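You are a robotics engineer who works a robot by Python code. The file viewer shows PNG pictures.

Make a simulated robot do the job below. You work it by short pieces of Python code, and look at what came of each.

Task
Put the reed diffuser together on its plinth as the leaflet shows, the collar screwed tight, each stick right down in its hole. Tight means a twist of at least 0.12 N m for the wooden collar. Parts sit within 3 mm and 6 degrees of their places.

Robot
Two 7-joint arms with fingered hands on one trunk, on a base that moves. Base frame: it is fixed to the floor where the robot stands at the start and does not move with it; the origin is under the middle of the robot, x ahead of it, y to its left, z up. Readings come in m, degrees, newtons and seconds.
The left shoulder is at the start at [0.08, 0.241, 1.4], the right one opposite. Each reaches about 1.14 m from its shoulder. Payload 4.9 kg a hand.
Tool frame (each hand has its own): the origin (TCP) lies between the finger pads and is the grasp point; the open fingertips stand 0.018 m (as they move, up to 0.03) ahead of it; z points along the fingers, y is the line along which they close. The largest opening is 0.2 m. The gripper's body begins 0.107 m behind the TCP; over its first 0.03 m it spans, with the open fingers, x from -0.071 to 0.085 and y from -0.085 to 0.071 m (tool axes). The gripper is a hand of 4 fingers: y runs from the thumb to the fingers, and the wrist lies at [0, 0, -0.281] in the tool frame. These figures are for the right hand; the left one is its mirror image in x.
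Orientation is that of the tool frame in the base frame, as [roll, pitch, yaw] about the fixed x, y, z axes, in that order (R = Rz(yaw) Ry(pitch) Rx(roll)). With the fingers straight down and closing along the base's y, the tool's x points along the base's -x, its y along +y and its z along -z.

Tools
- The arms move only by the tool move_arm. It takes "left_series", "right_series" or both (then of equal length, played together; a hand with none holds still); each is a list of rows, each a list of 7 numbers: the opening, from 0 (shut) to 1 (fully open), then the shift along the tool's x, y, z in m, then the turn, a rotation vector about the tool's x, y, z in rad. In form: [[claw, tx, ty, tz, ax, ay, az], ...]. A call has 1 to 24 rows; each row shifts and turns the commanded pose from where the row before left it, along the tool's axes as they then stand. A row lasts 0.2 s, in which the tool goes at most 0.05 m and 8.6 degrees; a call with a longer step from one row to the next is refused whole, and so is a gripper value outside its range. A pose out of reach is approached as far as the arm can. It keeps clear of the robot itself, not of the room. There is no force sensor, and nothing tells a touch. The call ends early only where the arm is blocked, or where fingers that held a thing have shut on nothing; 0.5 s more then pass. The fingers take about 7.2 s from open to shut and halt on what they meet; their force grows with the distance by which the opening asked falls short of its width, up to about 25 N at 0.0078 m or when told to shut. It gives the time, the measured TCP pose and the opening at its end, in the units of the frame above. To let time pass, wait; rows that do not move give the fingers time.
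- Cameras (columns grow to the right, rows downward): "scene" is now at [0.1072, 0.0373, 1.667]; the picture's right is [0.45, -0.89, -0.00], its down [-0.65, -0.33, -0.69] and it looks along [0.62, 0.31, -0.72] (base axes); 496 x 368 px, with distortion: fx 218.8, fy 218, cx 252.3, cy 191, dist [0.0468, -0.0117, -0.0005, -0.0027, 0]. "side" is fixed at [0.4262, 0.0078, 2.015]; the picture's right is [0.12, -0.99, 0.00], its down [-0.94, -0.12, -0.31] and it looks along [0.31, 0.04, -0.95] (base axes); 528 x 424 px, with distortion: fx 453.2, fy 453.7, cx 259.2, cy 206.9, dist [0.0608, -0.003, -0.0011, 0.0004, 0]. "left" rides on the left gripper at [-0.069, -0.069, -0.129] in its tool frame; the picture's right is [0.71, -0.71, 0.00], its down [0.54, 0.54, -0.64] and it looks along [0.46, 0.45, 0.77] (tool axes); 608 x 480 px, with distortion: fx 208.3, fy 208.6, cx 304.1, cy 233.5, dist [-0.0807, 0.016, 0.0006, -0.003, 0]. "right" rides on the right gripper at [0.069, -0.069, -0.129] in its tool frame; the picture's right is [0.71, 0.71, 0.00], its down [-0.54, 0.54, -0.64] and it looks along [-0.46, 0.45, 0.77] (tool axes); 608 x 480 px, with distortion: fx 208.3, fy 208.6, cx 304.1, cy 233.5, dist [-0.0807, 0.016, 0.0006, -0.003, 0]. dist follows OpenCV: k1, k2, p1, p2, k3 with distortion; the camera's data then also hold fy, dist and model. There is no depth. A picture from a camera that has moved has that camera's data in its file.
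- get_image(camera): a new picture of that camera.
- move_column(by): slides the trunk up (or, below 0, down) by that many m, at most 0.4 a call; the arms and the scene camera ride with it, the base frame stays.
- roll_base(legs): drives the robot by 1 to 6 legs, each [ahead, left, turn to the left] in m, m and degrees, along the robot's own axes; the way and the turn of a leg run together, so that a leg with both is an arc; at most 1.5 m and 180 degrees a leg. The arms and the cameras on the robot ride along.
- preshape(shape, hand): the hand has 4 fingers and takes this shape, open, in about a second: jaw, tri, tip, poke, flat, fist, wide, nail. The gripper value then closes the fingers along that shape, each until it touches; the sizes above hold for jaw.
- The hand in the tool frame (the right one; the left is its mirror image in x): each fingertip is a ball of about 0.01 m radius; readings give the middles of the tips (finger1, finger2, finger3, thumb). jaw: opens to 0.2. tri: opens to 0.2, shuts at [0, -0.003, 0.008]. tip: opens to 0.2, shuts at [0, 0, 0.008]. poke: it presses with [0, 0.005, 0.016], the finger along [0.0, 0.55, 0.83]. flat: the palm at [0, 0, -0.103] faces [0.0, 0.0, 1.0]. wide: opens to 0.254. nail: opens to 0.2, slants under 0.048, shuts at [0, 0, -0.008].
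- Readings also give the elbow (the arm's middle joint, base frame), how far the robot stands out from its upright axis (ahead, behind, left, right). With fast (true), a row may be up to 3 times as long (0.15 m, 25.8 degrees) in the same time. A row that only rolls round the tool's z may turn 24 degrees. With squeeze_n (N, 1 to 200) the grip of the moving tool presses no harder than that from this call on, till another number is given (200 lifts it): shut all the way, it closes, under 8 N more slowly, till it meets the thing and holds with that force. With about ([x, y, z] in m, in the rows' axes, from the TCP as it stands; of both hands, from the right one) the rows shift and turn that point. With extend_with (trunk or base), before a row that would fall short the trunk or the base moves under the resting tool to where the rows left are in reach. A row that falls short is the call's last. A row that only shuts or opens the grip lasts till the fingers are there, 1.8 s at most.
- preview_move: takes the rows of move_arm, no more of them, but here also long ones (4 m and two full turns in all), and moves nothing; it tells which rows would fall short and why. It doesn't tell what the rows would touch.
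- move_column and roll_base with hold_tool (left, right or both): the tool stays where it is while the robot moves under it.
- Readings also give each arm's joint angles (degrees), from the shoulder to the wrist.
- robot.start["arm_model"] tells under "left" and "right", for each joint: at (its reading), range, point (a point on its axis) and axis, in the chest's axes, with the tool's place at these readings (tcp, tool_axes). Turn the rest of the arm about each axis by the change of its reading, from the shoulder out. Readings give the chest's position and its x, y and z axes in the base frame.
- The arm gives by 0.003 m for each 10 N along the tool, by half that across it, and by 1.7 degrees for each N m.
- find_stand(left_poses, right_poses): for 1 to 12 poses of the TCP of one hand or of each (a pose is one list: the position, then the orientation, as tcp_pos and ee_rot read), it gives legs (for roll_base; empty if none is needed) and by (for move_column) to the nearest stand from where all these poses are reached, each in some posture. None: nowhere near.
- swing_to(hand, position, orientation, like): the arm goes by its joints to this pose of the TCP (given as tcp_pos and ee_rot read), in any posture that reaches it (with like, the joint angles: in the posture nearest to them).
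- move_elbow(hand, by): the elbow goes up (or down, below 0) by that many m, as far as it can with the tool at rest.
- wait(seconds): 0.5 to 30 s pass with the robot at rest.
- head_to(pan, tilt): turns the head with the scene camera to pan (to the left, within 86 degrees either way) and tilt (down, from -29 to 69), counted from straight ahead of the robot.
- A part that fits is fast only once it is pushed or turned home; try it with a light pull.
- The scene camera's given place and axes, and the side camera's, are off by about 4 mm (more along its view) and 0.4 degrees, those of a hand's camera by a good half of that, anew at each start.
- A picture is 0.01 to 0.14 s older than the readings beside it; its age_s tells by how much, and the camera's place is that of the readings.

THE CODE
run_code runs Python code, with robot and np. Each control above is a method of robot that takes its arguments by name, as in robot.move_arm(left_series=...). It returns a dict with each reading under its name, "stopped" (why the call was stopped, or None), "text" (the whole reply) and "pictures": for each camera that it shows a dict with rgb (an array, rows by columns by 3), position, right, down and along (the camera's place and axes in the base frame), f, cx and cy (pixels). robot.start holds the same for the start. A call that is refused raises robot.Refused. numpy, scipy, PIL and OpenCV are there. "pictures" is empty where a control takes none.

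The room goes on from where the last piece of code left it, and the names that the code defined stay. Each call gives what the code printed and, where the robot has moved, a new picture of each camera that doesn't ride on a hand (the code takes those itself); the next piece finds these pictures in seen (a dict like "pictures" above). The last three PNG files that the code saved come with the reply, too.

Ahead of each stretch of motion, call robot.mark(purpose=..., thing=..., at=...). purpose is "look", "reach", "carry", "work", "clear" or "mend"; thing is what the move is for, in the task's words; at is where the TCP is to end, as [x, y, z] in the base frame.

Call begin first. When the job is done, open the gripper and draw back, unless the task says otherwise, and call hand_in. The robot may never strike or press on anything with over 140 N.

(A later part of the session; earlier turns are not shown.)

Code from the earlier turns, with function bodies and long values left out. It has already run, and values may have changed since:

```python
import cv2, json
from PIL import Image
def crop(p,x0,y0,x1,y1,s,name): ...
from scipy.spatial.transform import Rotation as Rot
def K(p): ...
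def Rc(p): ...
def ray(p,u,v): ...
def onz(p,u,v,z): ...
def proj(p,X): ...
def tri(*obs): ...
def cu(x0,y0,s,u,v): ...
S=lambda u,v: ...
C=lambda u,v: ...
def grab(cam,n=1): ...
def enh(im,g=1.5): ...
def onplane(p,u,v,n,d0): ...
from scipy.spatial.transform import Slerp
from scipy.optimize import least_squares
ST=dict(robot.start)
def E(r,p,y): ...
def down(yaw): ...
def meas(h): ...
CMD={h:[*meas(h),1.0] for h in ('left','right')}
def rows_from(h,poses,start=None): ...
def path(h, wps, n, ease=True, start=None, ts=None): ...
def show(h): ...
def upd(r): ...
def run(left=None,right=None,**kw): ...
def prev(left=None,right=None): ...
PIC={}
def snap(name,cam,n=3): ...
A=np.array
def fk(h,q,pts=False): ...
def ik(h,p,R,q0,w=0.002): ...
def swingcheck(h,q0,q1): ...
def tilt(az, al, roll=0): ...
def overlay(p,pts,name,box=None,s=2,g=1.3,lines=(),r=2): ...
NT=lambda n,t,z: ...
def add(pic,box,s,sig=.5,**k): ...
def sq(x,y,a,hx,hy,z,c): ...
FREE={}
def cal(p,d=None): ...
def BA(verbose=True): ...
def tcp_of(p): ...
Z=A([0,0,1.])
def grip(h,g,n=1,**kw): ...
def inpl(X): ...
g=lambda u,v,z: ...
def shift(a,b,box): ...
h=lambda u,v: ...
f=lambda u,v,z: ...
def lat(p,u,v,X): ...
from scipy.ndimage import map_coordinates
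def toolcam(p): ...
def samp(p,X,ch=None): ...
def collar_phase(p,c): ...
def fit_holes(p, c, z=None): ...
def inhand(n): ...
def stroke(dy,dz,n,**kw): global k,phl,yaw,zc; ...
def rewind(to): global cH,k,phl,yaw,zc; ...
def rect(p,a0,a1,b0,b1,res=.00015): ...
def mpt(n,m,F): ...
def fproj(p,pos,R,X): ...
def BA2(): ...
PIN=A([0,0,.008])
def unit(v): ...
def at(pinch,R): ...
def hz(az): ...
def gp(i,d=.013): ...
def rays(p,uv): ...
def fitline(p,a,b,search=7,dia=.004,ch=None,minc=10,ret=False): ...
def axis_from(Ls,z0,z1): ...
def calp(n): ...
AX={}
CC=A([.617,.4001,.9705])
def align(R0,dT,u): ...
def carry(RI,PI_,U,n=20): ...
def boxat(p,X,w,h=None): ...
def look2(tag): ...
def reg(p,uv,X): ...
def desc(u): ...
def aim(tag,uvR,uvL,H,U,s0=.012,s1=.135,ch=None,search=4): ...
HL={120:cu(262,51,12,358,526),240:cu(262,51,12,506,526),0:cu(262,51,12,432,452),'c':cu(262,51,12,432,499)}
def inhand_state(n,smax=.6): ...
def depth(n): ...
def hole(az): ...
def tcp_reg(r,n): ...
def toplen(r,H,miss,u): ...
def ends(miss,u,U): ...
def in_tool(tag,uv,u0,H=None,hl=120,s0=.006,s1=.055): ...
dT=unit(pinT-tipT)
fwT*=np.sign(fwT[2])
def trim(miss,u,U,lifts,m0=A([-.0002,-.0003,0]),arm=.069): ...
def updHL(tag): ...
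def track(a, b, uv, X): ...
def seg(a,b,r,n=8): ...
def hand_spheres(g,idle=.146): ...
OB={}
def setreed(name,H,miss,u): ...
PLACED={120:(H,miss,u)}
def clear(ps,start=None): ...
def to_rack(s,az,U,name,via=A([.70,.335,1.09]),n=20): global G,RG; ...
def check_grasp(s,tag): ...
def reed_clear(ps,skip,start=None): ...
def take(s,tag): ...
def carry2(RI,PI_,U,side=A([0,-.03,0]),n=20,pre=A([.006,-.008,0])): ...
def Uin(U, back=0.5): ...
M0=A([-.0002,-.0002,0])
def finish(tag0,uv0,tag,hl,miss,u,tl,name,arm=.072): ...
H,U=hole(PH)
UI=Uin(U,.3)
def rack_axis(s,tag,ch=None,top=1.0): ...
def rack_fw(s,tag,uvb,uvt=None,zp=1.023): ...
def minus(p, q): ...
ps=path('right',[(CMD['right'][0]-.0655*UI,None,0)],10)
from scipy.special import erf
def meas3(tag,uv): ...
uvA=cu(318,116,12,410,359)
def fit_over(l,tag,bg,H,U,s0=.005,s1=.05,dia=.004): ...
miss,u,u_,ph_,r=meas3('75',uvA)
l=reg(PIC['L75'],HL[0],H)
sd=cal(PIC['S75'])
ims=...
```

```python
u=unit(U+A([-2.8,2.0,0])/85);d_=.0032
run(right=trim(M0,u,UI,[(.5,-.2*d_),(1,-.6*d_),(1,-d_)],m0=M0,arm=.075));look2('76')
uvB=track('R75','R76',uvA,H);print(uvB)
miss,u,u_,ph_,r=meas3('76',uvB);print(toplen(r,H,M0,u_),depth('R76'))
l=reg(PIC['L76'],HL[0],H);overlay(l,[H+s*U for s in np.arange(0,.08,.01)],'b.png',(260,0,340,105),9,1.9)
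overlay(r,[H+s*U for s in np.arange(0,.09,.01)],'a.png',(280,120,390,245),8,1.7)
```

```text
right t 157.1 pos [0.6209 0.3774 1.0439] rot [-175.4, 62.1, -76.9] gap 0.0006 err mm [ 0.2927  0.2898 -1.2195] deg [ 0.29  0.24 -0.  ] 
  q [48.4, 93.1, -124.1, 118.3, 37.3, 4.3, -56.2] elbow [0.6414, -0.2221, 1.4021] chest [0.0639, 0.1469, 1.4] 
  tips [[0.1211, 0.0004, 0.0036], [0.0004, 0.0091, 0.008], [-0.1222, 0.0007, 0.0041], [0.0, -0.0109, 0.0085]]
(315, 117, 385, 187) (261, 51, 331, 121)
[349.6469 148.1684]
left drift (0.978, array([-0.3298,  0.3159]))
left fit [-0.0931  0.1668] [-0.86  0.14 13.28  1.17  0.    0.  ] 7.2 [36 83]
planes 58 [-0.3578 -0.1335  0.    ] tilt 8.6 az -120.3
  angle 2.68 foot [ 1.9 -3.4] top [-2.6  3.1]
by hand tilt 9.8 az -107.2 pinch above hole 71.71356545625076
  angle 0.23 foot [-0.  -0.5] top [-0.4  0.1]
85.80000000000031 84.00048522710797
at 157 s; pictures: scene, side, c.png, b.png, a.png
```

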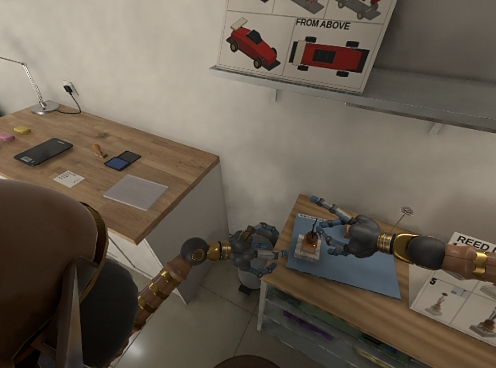

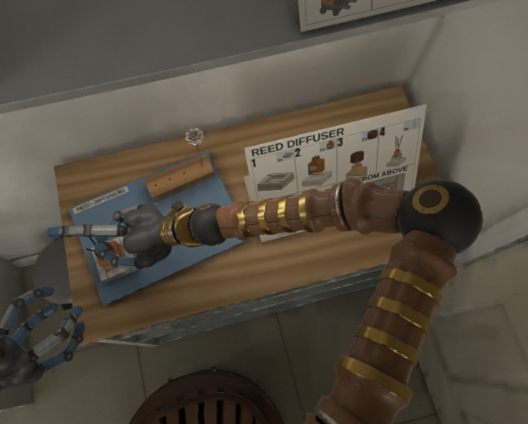

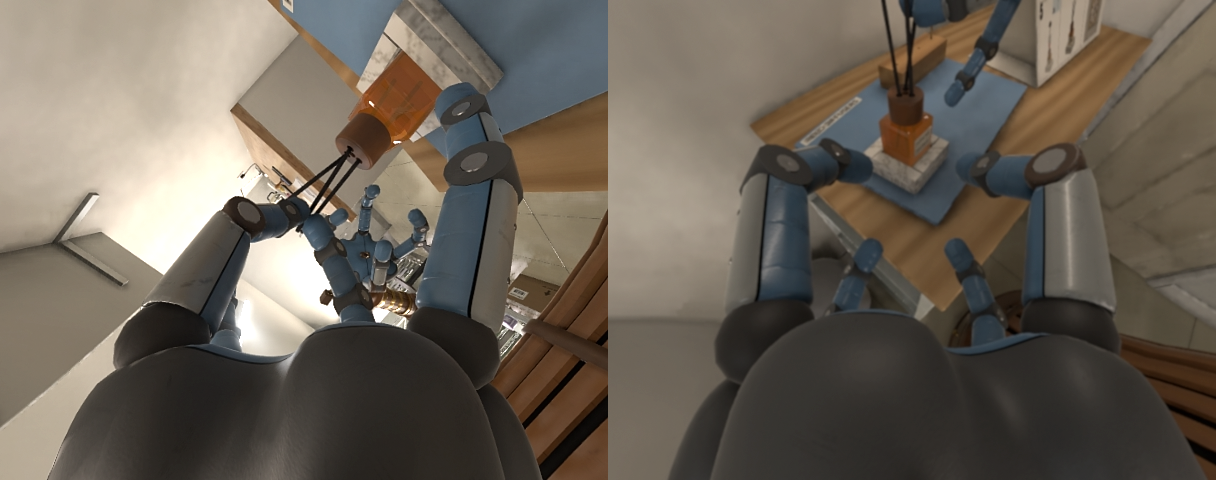

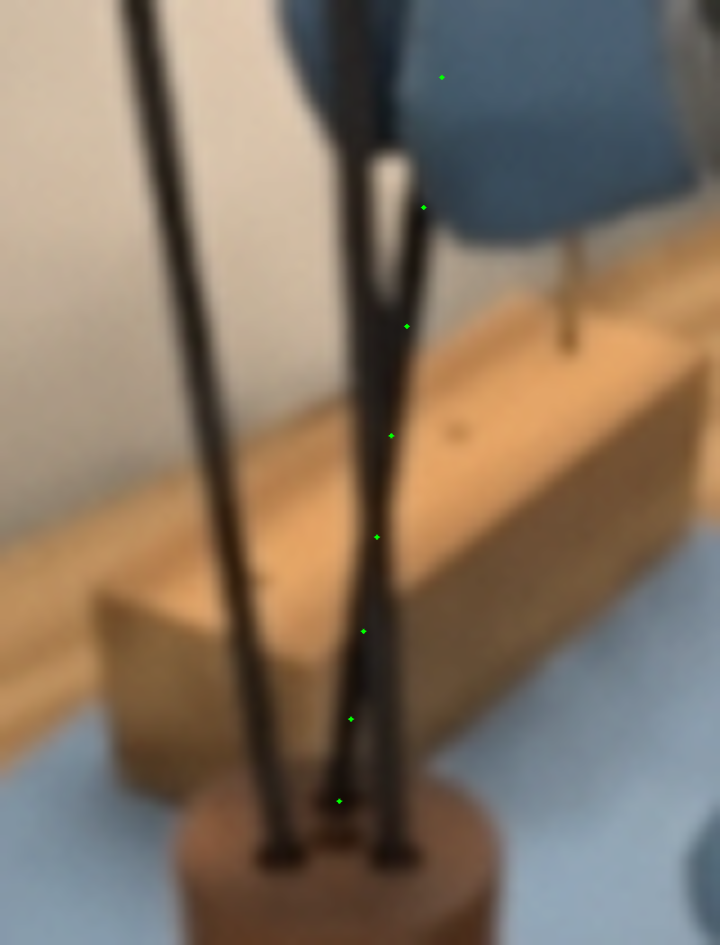

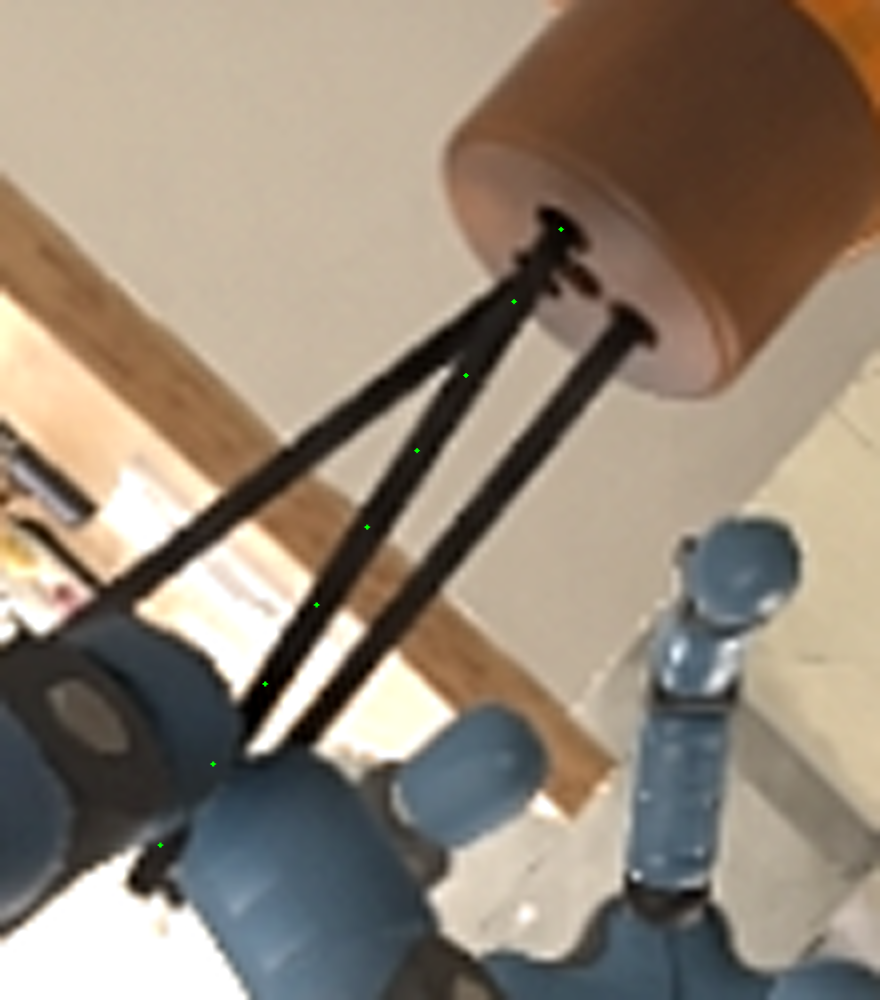

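```python
robot.mark(purpose='clear',thing='third reed',at=list(CMD['right'][0]+.04*U))
clear([(CMD['right'][0],CMD['right'][1],.066)])
grip('right',.066,1);look2('77')
miss,u,u_,ph_,r=meas3('77',uvB)
l=reg(PIC['L77'],HL[0],H);overlay(l,[H+s*U for s in np.arange(0,.08,.01)],'b.png',(260,0,340,105),7,1.9)
overlay(r,[H+s*U for s in np.arange(0.005,.09,.01)],'a.png',(280,120,390,245),7,1.7)
ims=[]
for n in('R37','R38','S69'):
    p=calp(n);w={'R37':70,'R38':84,'S69':28}[n];b=boxat(p,FREE['flt'],w);print(n,b,560/w)
    ims.append(cv2.resize(enh(p['rgb'][b[1]:b[3],b[0]:b[2]],1.3),(560,560),interpolation=cv2.INTER_CUBIC))
Image.fromarray(np.hstack(ims)).save('c.png')
Ls=[]
for n in('R37','R38','R3','R66','R70','side0','L70'):
    L=fitline(calp(n),FREE['flb']+.01*Z,FREE['flb']+.85*(FREE['flt']-FREE['flb']),5,ch=2)
    if L: print(n,L['cnt'],L['n'])
    if L and L['cnt']>20: L['w']=.5 if n in('side0','L70','R3') else 1;Ls.append(L)
AX['fl']=axis_from(Ls,.904,1.05);print(AX['fl'],FREE['flb'],FREE['flt'],desc(unit(AX['fl'][1]-AX['fl'][0])))
```

```text
clearance mm {'d1': 12.9, 'fl': 135.9, 'bottle': 20.1, 'leaf': 156.8, 'left': 101.5, 'd2': 8.2}
right t 158.6 pos [0.621  0.3775 1.0438] rot [-175.4, 62.1, -76.9] gap 0.0133 err mm [ 0.3927  0.3898 -1.3195] deg [ 0.29  0.24 -0.  ] 
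  q [48.4, 93.1, -124.1, 118.3, 37.3, 4.3, -56.2] elbow [0.6414, -0.2221, 1.4021] chest [0.0639, 0.147, 1.4] 
  tips [[0.1411, -0.0004, -0.0093], [-0.0007, 0.0158, 0.0082], [-0.1445, -0.0003, -0.0122], [0.0, -0.0161, 0.0077]]
(316, 117, 386, 187) (261, 50, 331, 120)
left drift (0.987, array([-0.306 ,  0.1607]))
left fit [-0.082   0.1176] [-0.7   0.41 13.19  1.14  0.    0.  ] 7.4 [36 82]
planes 58 [ 0.3626 -0.9148  0.    ] tilt 8.3 az -122.4
  angle 3.04 foot [ 2.8 -4.7] top [-2.1  2.8]
by hand tilt 9.8 az -107.6 pinch above hole 71.67454775114314
  angle 0.31 foot [ 0.  -0.6] top [-0.4  0.2]
R37 (46, 97, 116, 167) 8.0
R38 (89, 105, 173, 189) 6.666666666666667
S69 (179, 121, 207, 149) 20.0
R37 64 [ 0.1763 -0.9843  0.0058]
R38 67 [-0.267   0.9637  0.0001]
R3 41 [ 0.1212 -0.9926  0.0112]
R66 60 [ 0.1755 -0.9845  0.0026]
R70 59 [-0.2113  0.9774  0.0001]
side0 40 [-0.3772  0.9259  0.0194]
L70 24 [-0.4768 -0.8783  0.0357]
(array([0.8873, 0.2197, 0.904 ]), array([0.8956, 0.2217, 1.05  ]), [array([-0.5,  0.2, -0. ,  0.5,  0.2, -0.9,  0.2]), array([-0.1, -0.1,  0.3,  0.3,  0.4, -0.1, -0. ])]) [0.8854 0.2194 0.9044] [0.8929 0.2219 1.0589] tilt 3.3 az 13.5
at 159 s; pictures: scene, side, b.png, a.png, c.png
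```

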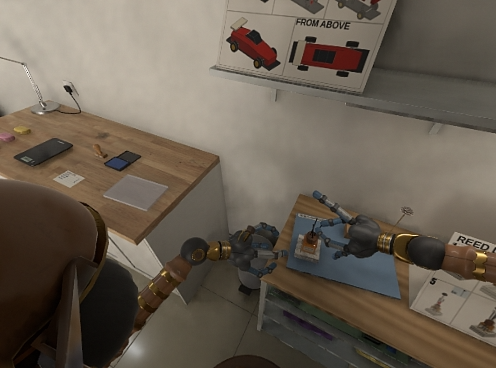

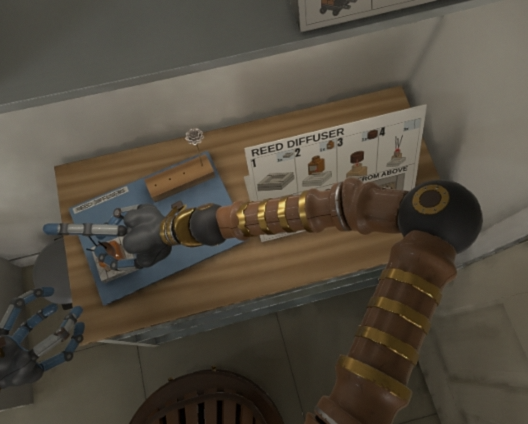

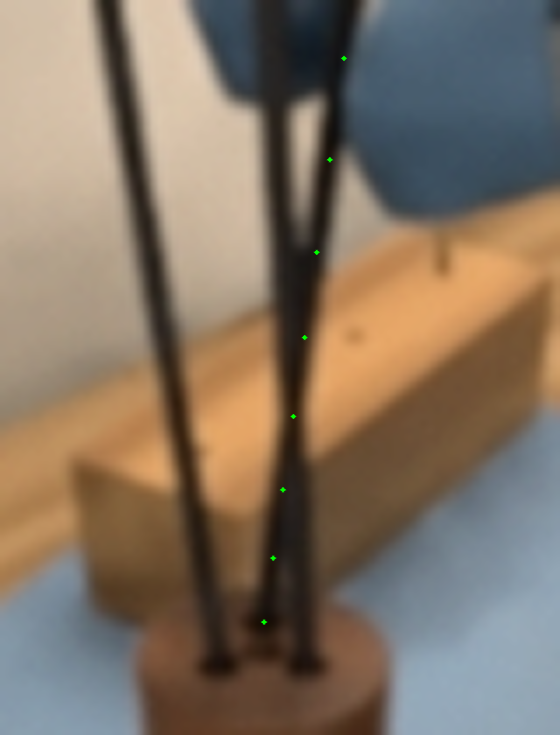

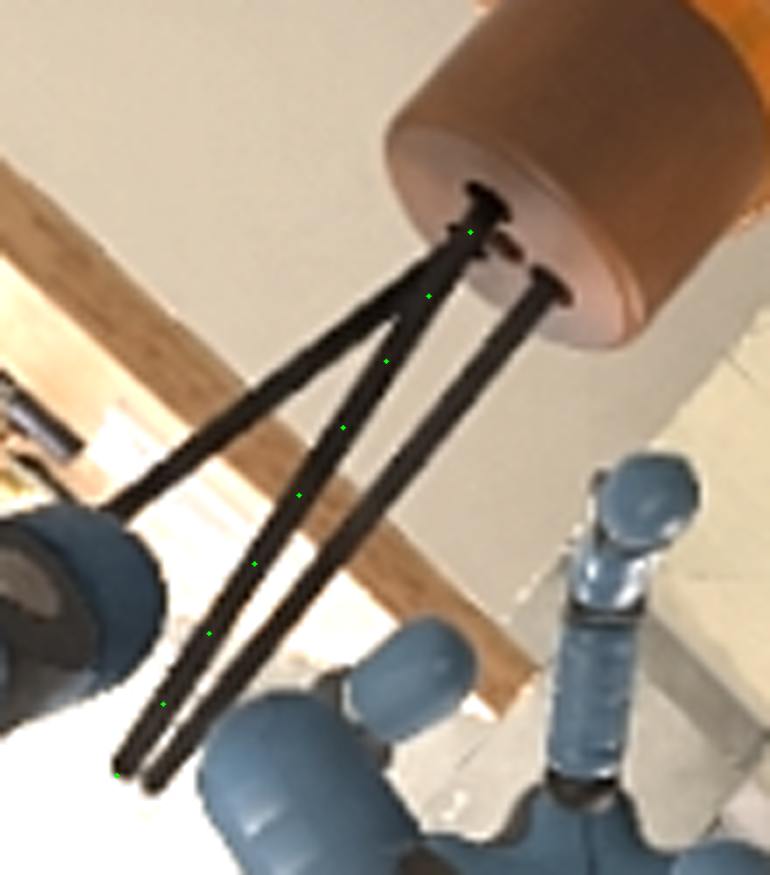

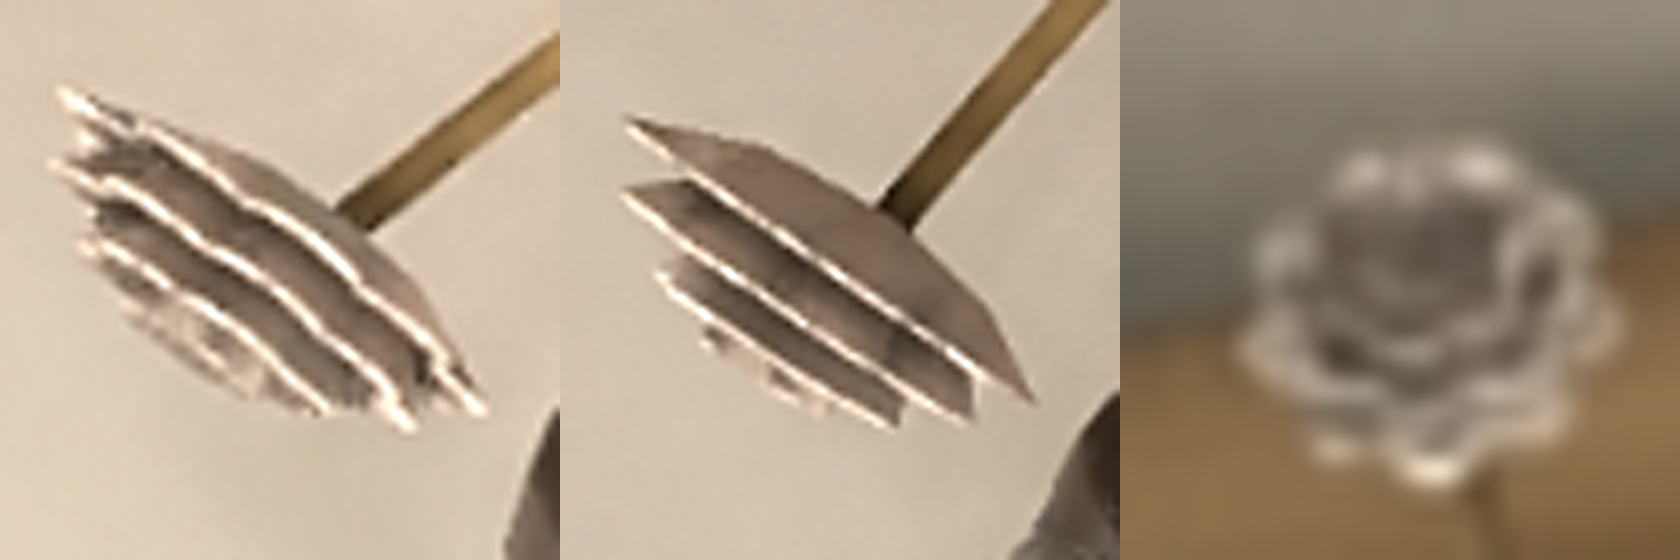

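```python
setreed('d3',H,A([0,-.0004,0]),U);PLACED[0]=(H,A([0,-.0004,0]),U);U3=U
f0,f1=AX['fl'][:2];uf=unit(f1-f0)
p=calp('R38');nn=unit(np.cross(uf,np.cross(f1-p['position'],uf)))
for n,uv in dict(base=(335,220),w1=(62,117),w2=(477,403),b1=(60,190),b2=(415,422),c1=(93,272),c2=(340,428),top=(200,383),k1=(205,143),k2=(425,300),s1=(385,125),s2=(415,150)).items():
    X=onplane(p,*cu(89,105,560/84,*uv),nn,f1@nn);s=(X-f1)@uf;print(n,'z %.4f'%(f1[2]+s*uf[2]),'r %.1f'%(np.linalg.norm(X-f1-s*uf)*1e3))
print(tri((calp('R38'),*cu(89,105,560/84,335,220)),(calp('R37'),*cu(46,97,8,352,220))))
print(tri((calp('R38'),*cu(89,105,560/84,280,268)),(calp('R37'),*cu(46,97,8,280,262)),(calp('S69'),*cu(179,121,20,310,312))))
for n in('C2','C68','C72','C75'):
    if n in PIC:
        p=calp(n);b=boxat(p,FREE['flt'],30);print(n,b)
overlay(calp('C75'),[f1],'a.png',b,20,1.3)
Image.fromarray(np.vstack([np.hstack([PIC[n]['rgb'] for n in('R41','R59b')]),np.hstack([PIC[n]['rgb'] for n in('R71b','R58')])])).save('b.png')
```

```text
base z 1.0497 r 0.4
w1 z 1.0577 r 22.1
w2 z 1.0575 r 22.3
b1 z 1.0641 r 18.6
b2 z 1.0635 r 18.6
c1 z 1.0693 r 12.4
c2 z 1.0690 r 13.2
top z 1.0733 r 0.5
k1 z 1.0513 r 12.4
k2 z 1.0511 r 11.7
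s1 z 1.0378 r 1.8
s2 z 1.0379 r 1.8
(array([0.8856, 0.2195, 1.0503]), [0.0002, 0.0002])
(array([0.8923, 0.2204, 1.0577]), [0.0002, 0.0005, 0.0006])
C2 (391, 195, 421, 225)
C72 (391, 195, 421, 225)
C75 (391, 195, 421, 225)
at 159 s; pictures: a.png, b.png
```

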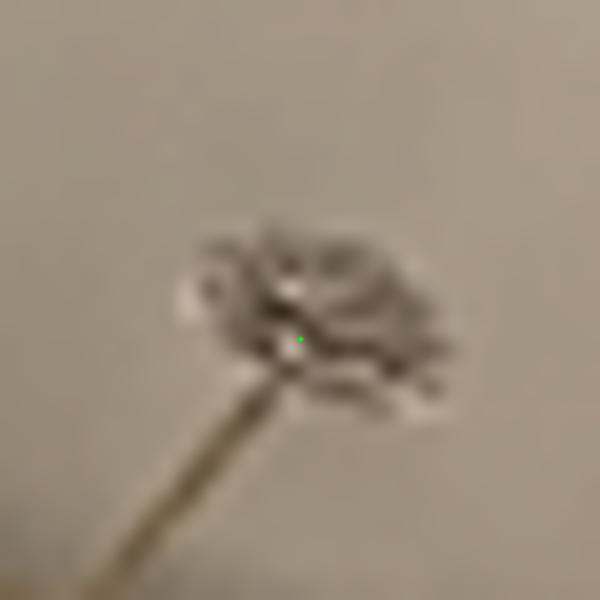

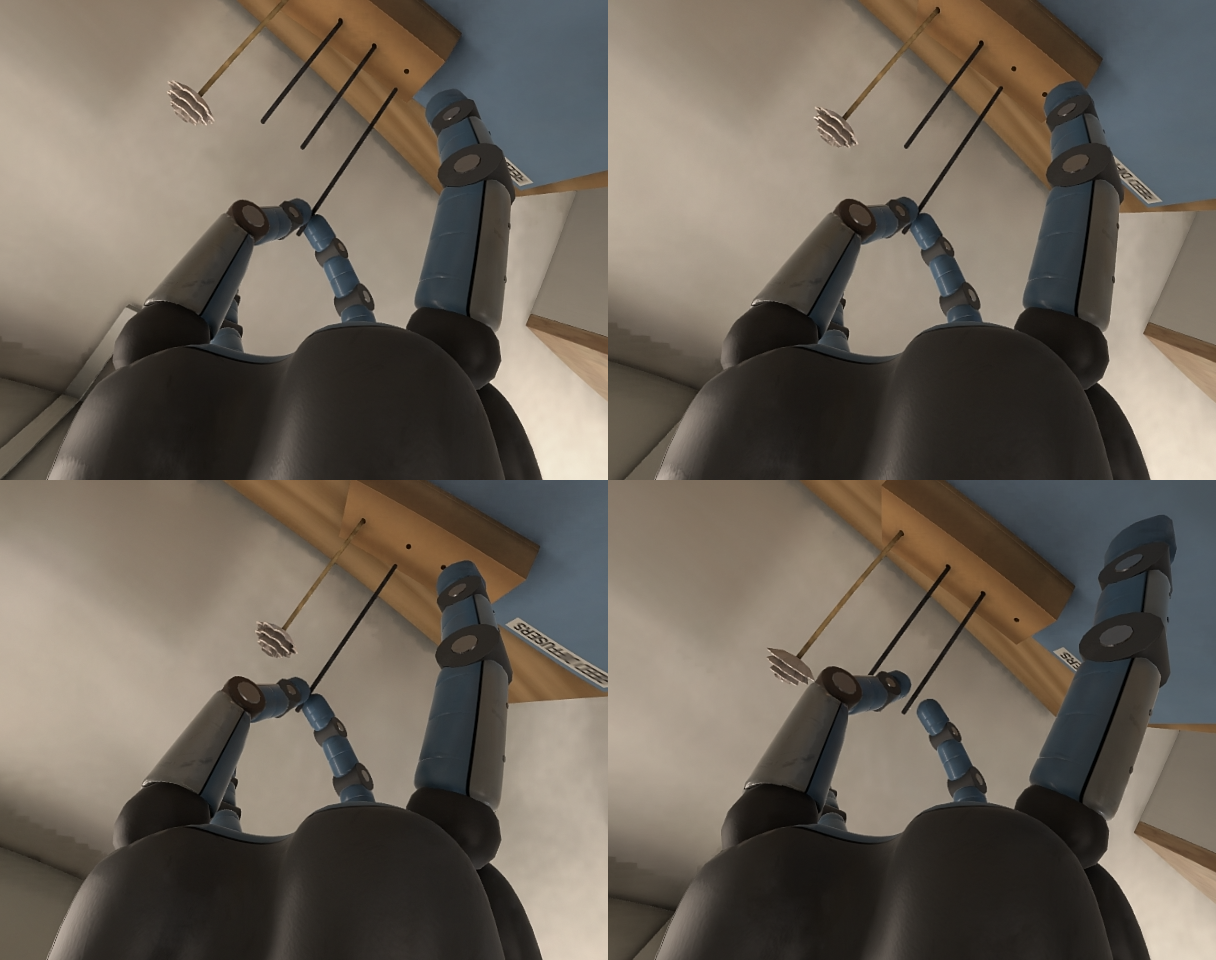

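```python
FH=A([.894,.2215,1.0595]);OFF=A([-.0005,0,-.0015])
RG=align(tilt(2,50),dT,uf);G=FH-RG.apply(PIN)-OFF
c,R0=CMD['right'][:2]
p1=path('right',[(c+.04*U3-.004*R0.apply(fwT),R0,.066)],5)
sl=Slerp([0,1],Rot.concatenate([R0,RG]))
p2=path('right',[(A([.745,.285,1.105]),sl(.6),.2),(G-.045*hz(2)+.006*Z,RG,.3),(G,RG,.3)],23,start=p1[-1])
OB['fl']=np.vstack([seg(f0,f1,.002,40),[[*FH,.022]]])
m=clear(p1+p2);r=prev(right=(p1+p2)[-24:])
if m>2 and 'fall short' not in r['text']:
    run(right=p1)
    robot.mark(purpose='reach',thing='flower stick',at=list(G));run(right=p2)
    p=snap('R78','right');l=snap('L78','left',8);sd=snap('S78','side',6);snap('C78','scene',5)
    overlay(toolcam(p),[PIN],'a.png',(220,80,410,290),5,g=1.3);overlay(sd,[],'b.png',(155,105,235,185),10,g=1.5);overlay(l,[],'c.png',(220,0,400,200),5,g=1.6)
```

```text
clearance mm {'d1': 13.3, 'fl': 7.5, 'bottle': 21.0, 'leaf': 36.0, 'left': 102.1, 'd2': 8.7, 'd3': 2.7}
every row is in reach
right fingertips at the last pose, as now bent (base frame): [[0.788, 0.217, 0.966], [0.893, 0.237, 1.06], [0.974, 0.224, 1.181], [0.894, 0.205, 1.06]]
right t 160.0 pos [0.6195 0.3663 1.0837] rot [-175.5, 62.1, -77.0] gap 0.0133 err mm [ 0.1945 -0.2592 -0.11  ] deg [ 0.28  0.29 -0.01] 
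  q [49.9, 98.0, -122.5, 121.4, 38.4, 5.1, -53.5] elbow [0.6316, -0.2292, 1.4411] chest [0.0637, 0.1468, 1.4] 
  tips [[0.146, 0.0002, -0.0131], [-0.0007, 0.0158, 0.0082], [-0.146, 0.0005, -0.0128], [0.0, -0.0161, 0.0077]]
right t 165.2 pos [0.8887 0.2213 1.0647] rot [-179.6, 48.3, -178.0] gap 0.0597 err mm [ 0.188  -0.0464 -1.6029] deg [ 0.36  0.19 -0.33] 
  q [48.0, 63.4, -90.2, 113.2, 17.2, -91.6, -12.3] elbow [0.6015, -0.1892, 1.1993] chest [0.0638, 0.147, 1.4] 
  tips [[0.146, 0.0002, -0.0131], [0.0005, 0.0391, 0.0082], [-0.146, 0.0005, -0.0128], [-0.0001, -0.0402, 0.0076]]
at 165 s; pictures: scene, side, a.png, b.png, c.png
```

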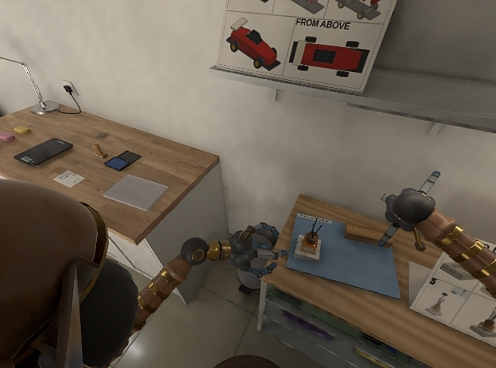

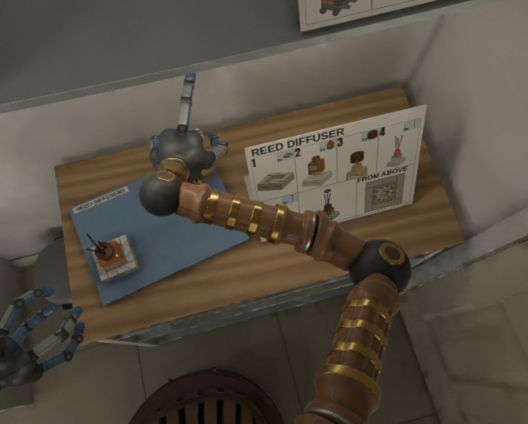

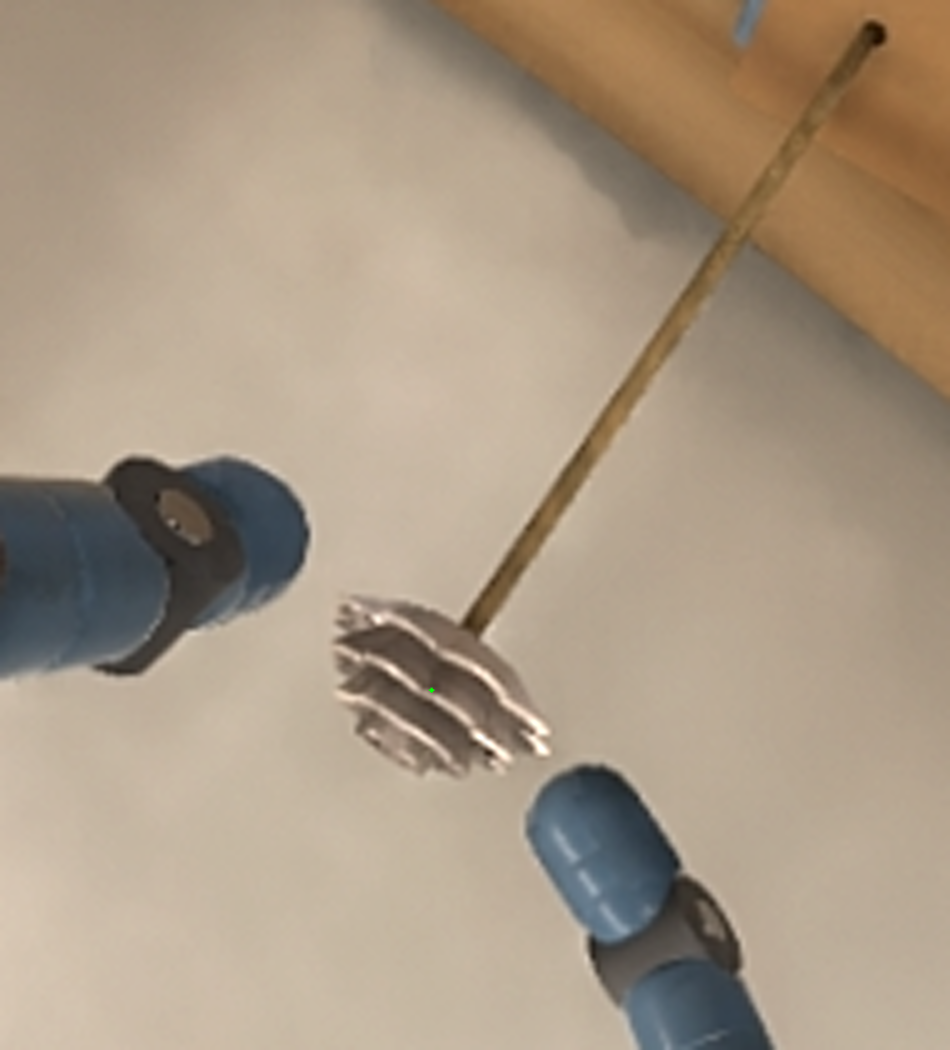

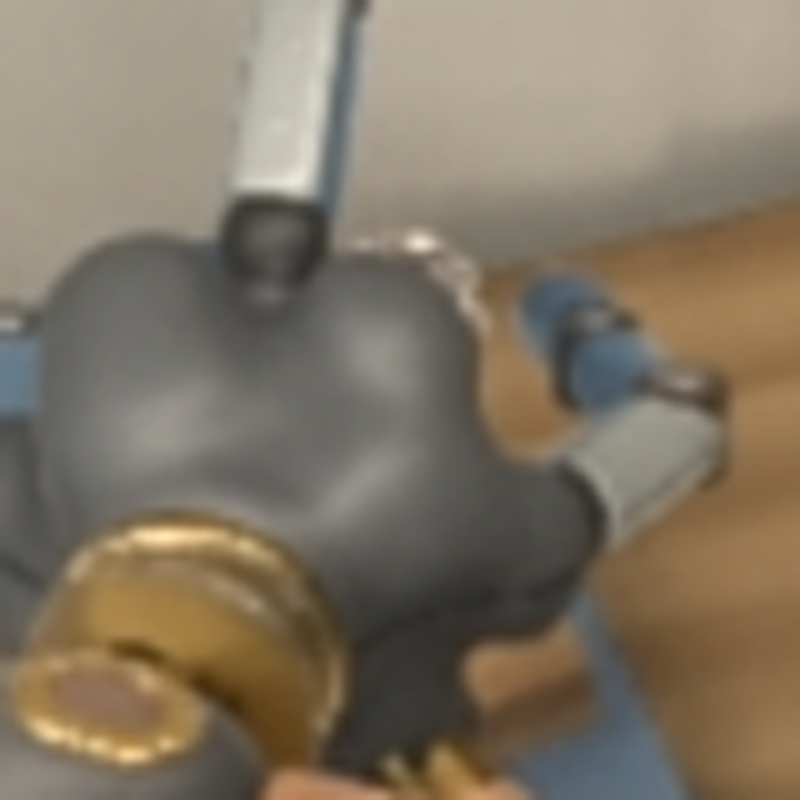

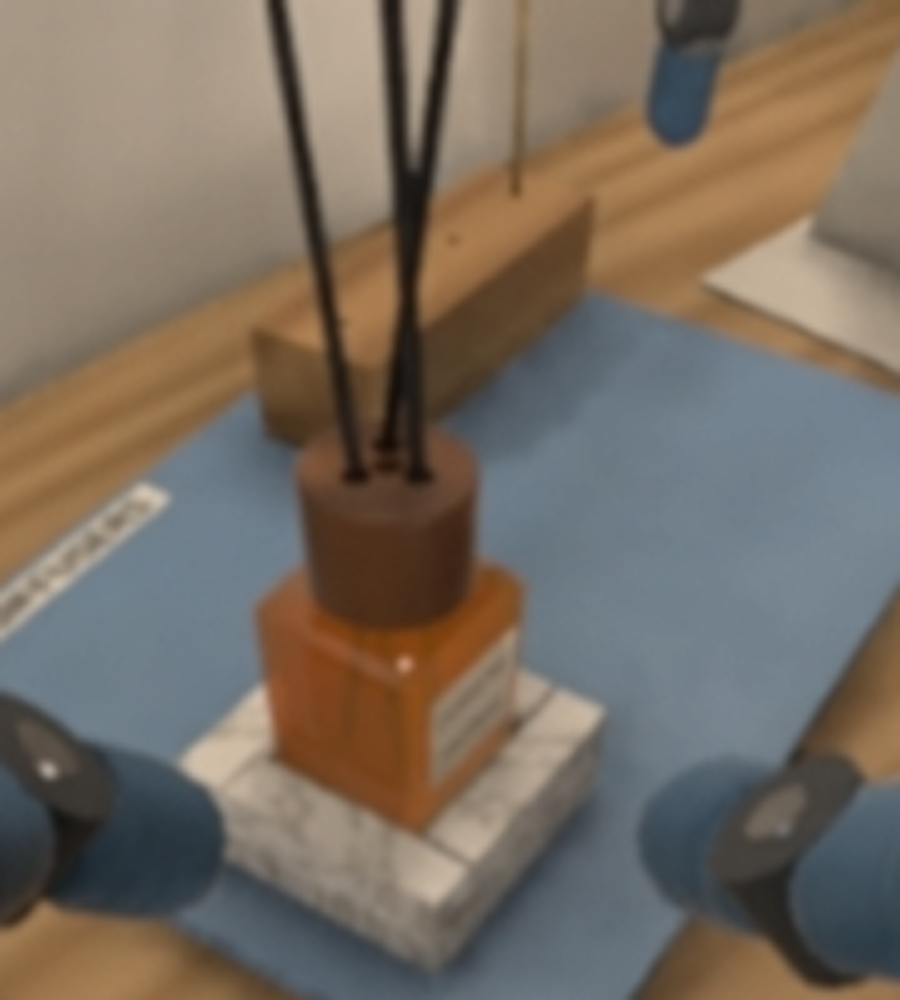

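```python
grip('right',0,1,squeeze_n=5)
p=snap('R79','right');overlay(toolcam(p),[PIN],'a.png',(220,80,410,290),5,g=1.3)
```

```text
right t 166.9 pos [0.8882 0.2214 1.0651] rot [-179.6, 48.3, -178.0] gap 0.0357 err mm [-0.312   0.0536 -1.2029] deg [ 0.36  0.19 -0.33] 
  q [48.0, 63.4, -90.2, 113.3, 17.2, -91.7, -12.2] elbow [0.6015, -0.1892, 1.1993] chest [0.0638, 0.1472, 1.4] 
  tips [[0.1342, -0.0006, -0.0037], [-0.0016, 0.0263, 0.008], [-0.1331, -0.0008, -0.0042], [-0.0002, -0.0268, 0.0081]]
at 167 s; pictures: scene, side, a.png
```

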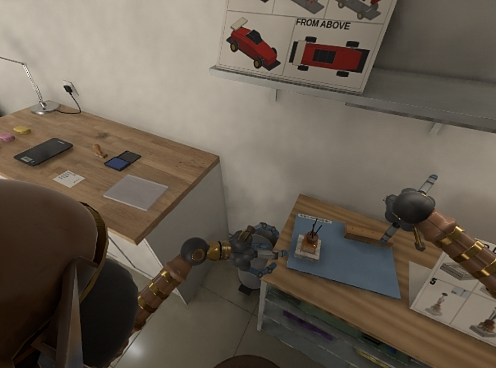

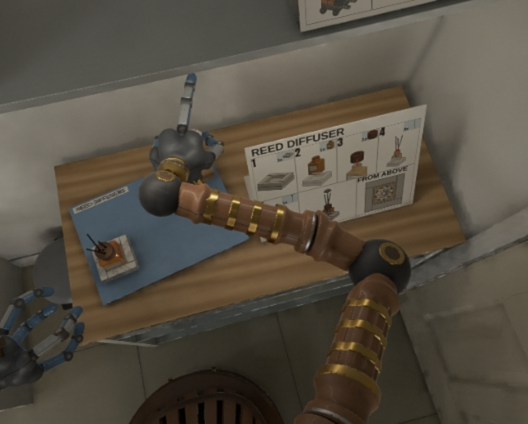

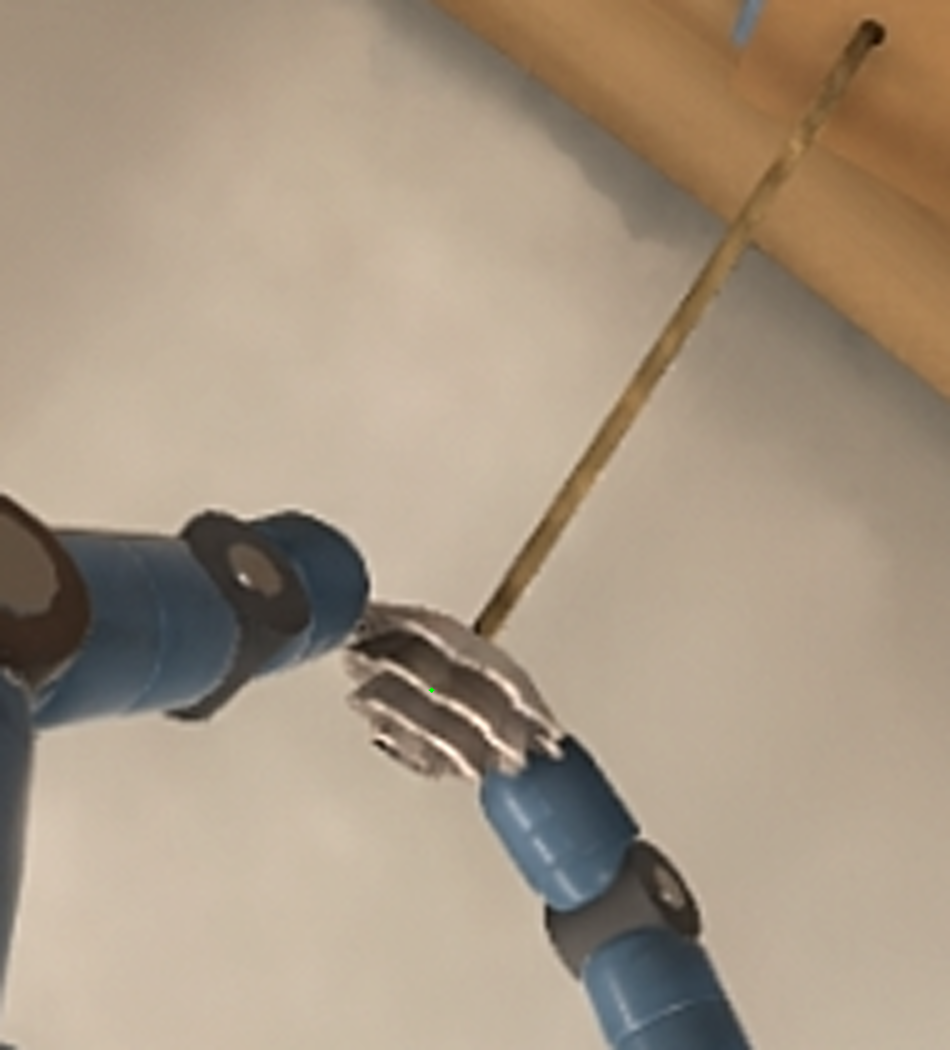

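```python
snap('L79','left',8)
def fl_state(tag,z0=.912,z1=1.04):
    sh=shift('L2','L'+tag,(195,105,240,135))[1];B0=FREE['flb'];l=reg(PIC['L'+tag],proj(calp('L2'),B0)[0]+sh,B0)
    a,R=tcp_of(PIC['R'+tag]);a2=A(PIC['R'+tag]['st']['right_tcp_pos']);rq=dict(PIC['R'+tag]);rq['position']=rq['position']+(a2-a)/2;r=cal(rq);a=(a+a2)/2
    Ls=[fitline(p,f0+uf*(z0-.904),f0+uf*(z1-.904),7 if p is r else 4,ch=2) for p in(r,l)]
    a0,a1,_=axis_from(Ls,.904,1.06);u=unit(a1-a0);p0=R.inv().apply(a0-a);d=R.inv().apply(u);q=p0+d*((PIN-p0)@d)
    print(tag,[L['cnt'] for L in Ls],a0,a1,desc(u),'forward %.2f y %.2f'%((q-PIN)@fwT*1e3,q[1]*1e3),d,'plane off',(a+R.apply(PIN)-Ls[0]['o'])@Ls[0]['n']*1e3*np.sign(Ls[0]['n'][1]))
    return q,d
fl_state('78');fl_state('79')
ims=[cv2.resize(enh(PIC[n]['rgb'][165:265,260:360],1.3),None,fx=7,fy=7,interpolation=cv2.INTER_CUBIC) for n in('R78','R79')];Image.fromarray(np.hstack(ims)).save('a.png')
snap('S79','side',6)
ims=[cv2.resize(enh(PIC[n]['rgb'][115:165,175:225],1.5),None,fx=12,fy=12,interpolation=cv2.INTER_CUBIC) for n in('S78','S79')];Image.fromarray(np.hstack(ims)).save('b.png')
```

```text
78 [59, 23] [0.8875 0.2192 0.904 ] [0.8941 0.2207 1.06  ] tilt 2.5 az 13.0 forward -0.95 y -0.57 [-0.7738  0.005  -0.6334] plane off 0.10947522694924243
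79 [51, 23] [0.8873 0.2191 0.904 ] [0.893  0.2229 1.06  ] tilt 2.5 az 33.5 forward -1.51 y 1.51 [-0.7705  0.0193 -0.6372] plane off -2.0223136424462775
at 167 s; pictures: a.png, b.png
```

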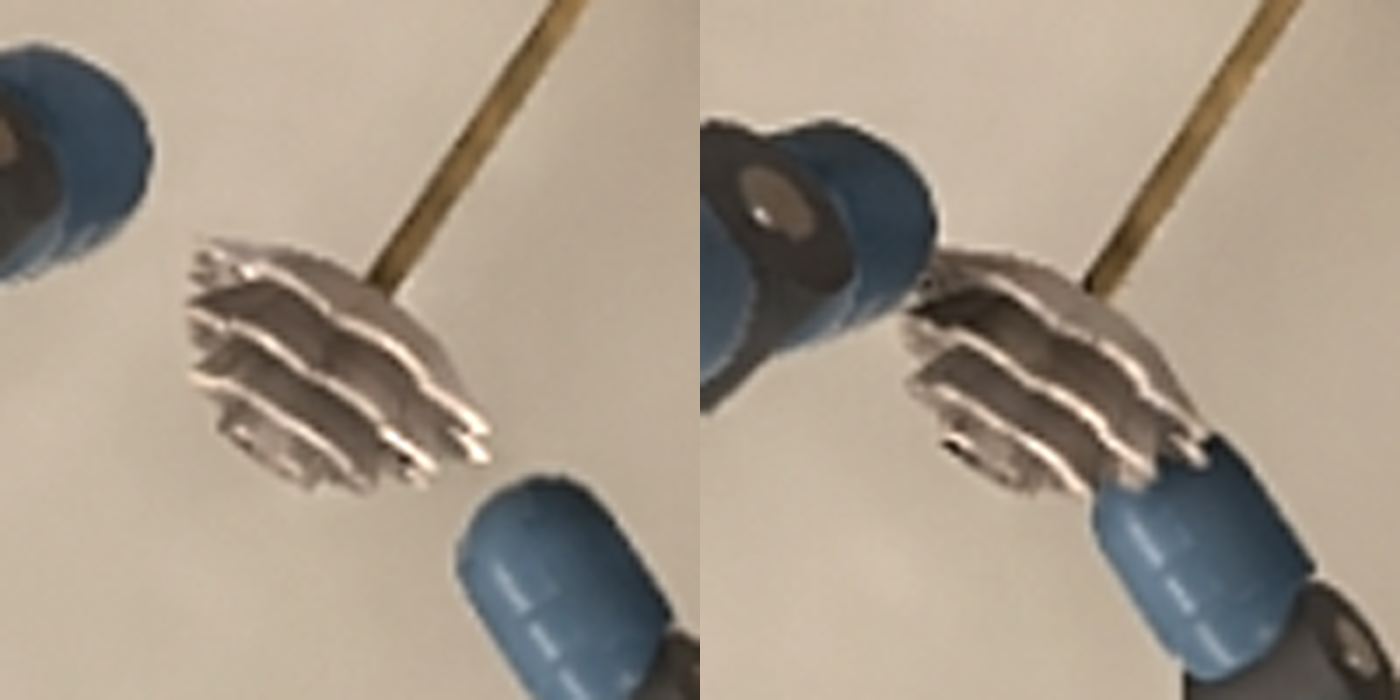

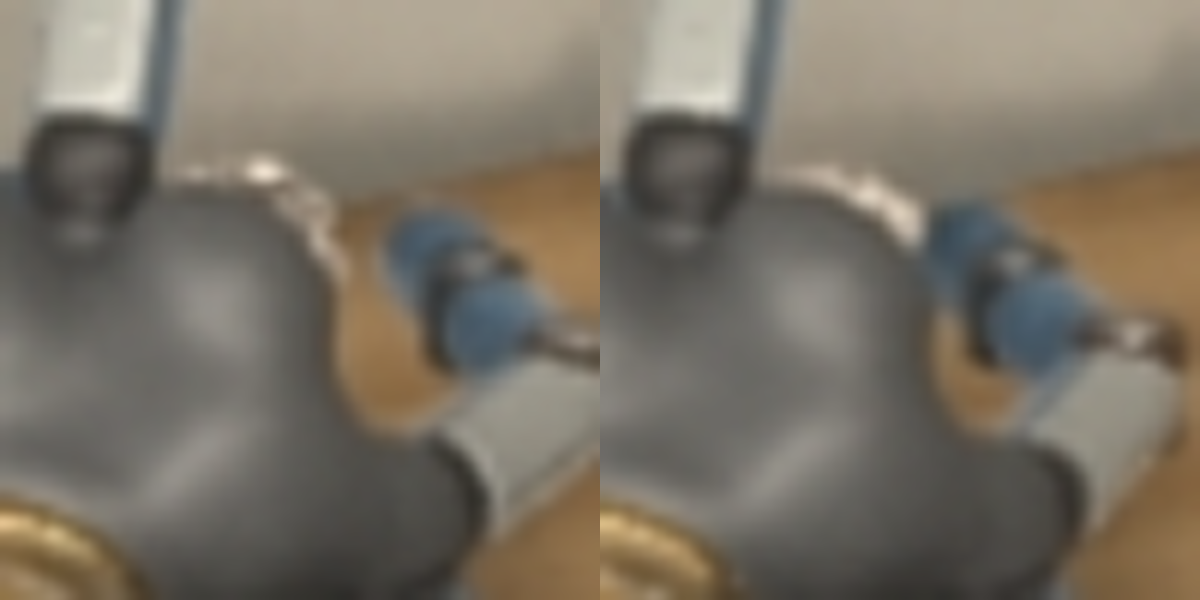

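```python
import inspect
sT=unit(A([-0.7705,0.019,-0.637]))
c,R0=CMD['right'][:2]
us=R0.apply(sT);print(desc(us))
pinT=PIN+A([0,.0015,0])-.0015*fwT
tipT=pinT-.1915*sT
print('tip now',c+R0.apply(tipT))
for az in (35,45,55,65):
    RF=align(tilt(az,50),sT,Z)
    Pf=CC-.0837*Z-RF.apply(tipT)
    print(az,Pf,RF.as_euler('xyz',degrees=True))
    OBs=OB.pop('fl',None)
    if OBs is not None: OBfl=OBs
    clear([(Pf,RF,.18),(Pf,RF,.3)],start=(Pf+.1*Z,RF,.18))
print(ST['right_joints'] if 'right_joints' in ST else [k for k in ST])
r=snap('R80','right',4);l=snap('L80','left',4);s=snap('S80','side',3);h=snap('H80','scene',3)
Image.fromarray(enh(np.hstack([r['rgb'],l['rgb']]),1.3)).save('a.png')
overlay(s,[],'b.png',None,2);overlay(h,[],'c.png',None,2)
```

```text
tilt 2.6 az 43.6
tip now [0.8867 0.217  0.8698]
35 [0.6141 0.3961 1.0833] [ 178.2915   50.4057 -146.3127]
clearance mm {'d1': 27.5, 'bottle': 43.8, 'leaf': 290.2, 'left': 67.2, 'd2': 18.6, 'd3': 15.8}
45 [0.6148 0.3957 1.0833] [ 178.2915   50.4057 -136.3127]
clearance mm {'d1': 27.7, 'bottle': 43.8, 'leaf': 282.4, 'left': 84.9, 'd2': 16.8, 'd3': 17.5}
55 [0.6156 0.3954 1.0833] [ 178.2915   50.4057 -126.3127]
clearance mm {'d1': 25.2, 'bottle': 43.8, 'leaf': 256.2, 'left': 93.2, 'd2': 15.4, 'd3': 19.5}
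65 [0.6165 0.3952 1.0833] [ 178.2915   50.4057 -116.3127]
clearance mm {'d1': 22.7, 'bottle': 43.8, 'leaf': 232.3, 'left': 92.3, 'd2': 14.3, 'd3': 21.7}
['stopped', 'text', 't', 'left_tcp_pos', 'left_ee_rot', 'left_finger_gap', 'left_shape', 'left_fingertips', 'left_joint angles', 'left_elbow', 'right_tcp_pos', 'right_ee_rot', 'right_finger_gap', 'right_shape', 'right_fingertips', 'right_joint angles', 'right_elbow', 'trunk travel left (down, up)', 'robot x, y, heading', 'stands out', 'chest position', 'chest axes', 'head pan, tilt', 'pictures', 'arm_model', "right joints allow a turn about the tool's z of", "left joints allow a turn about the tool's z of"]
at 167 s; pictures: a.png, b.png, c.png
```

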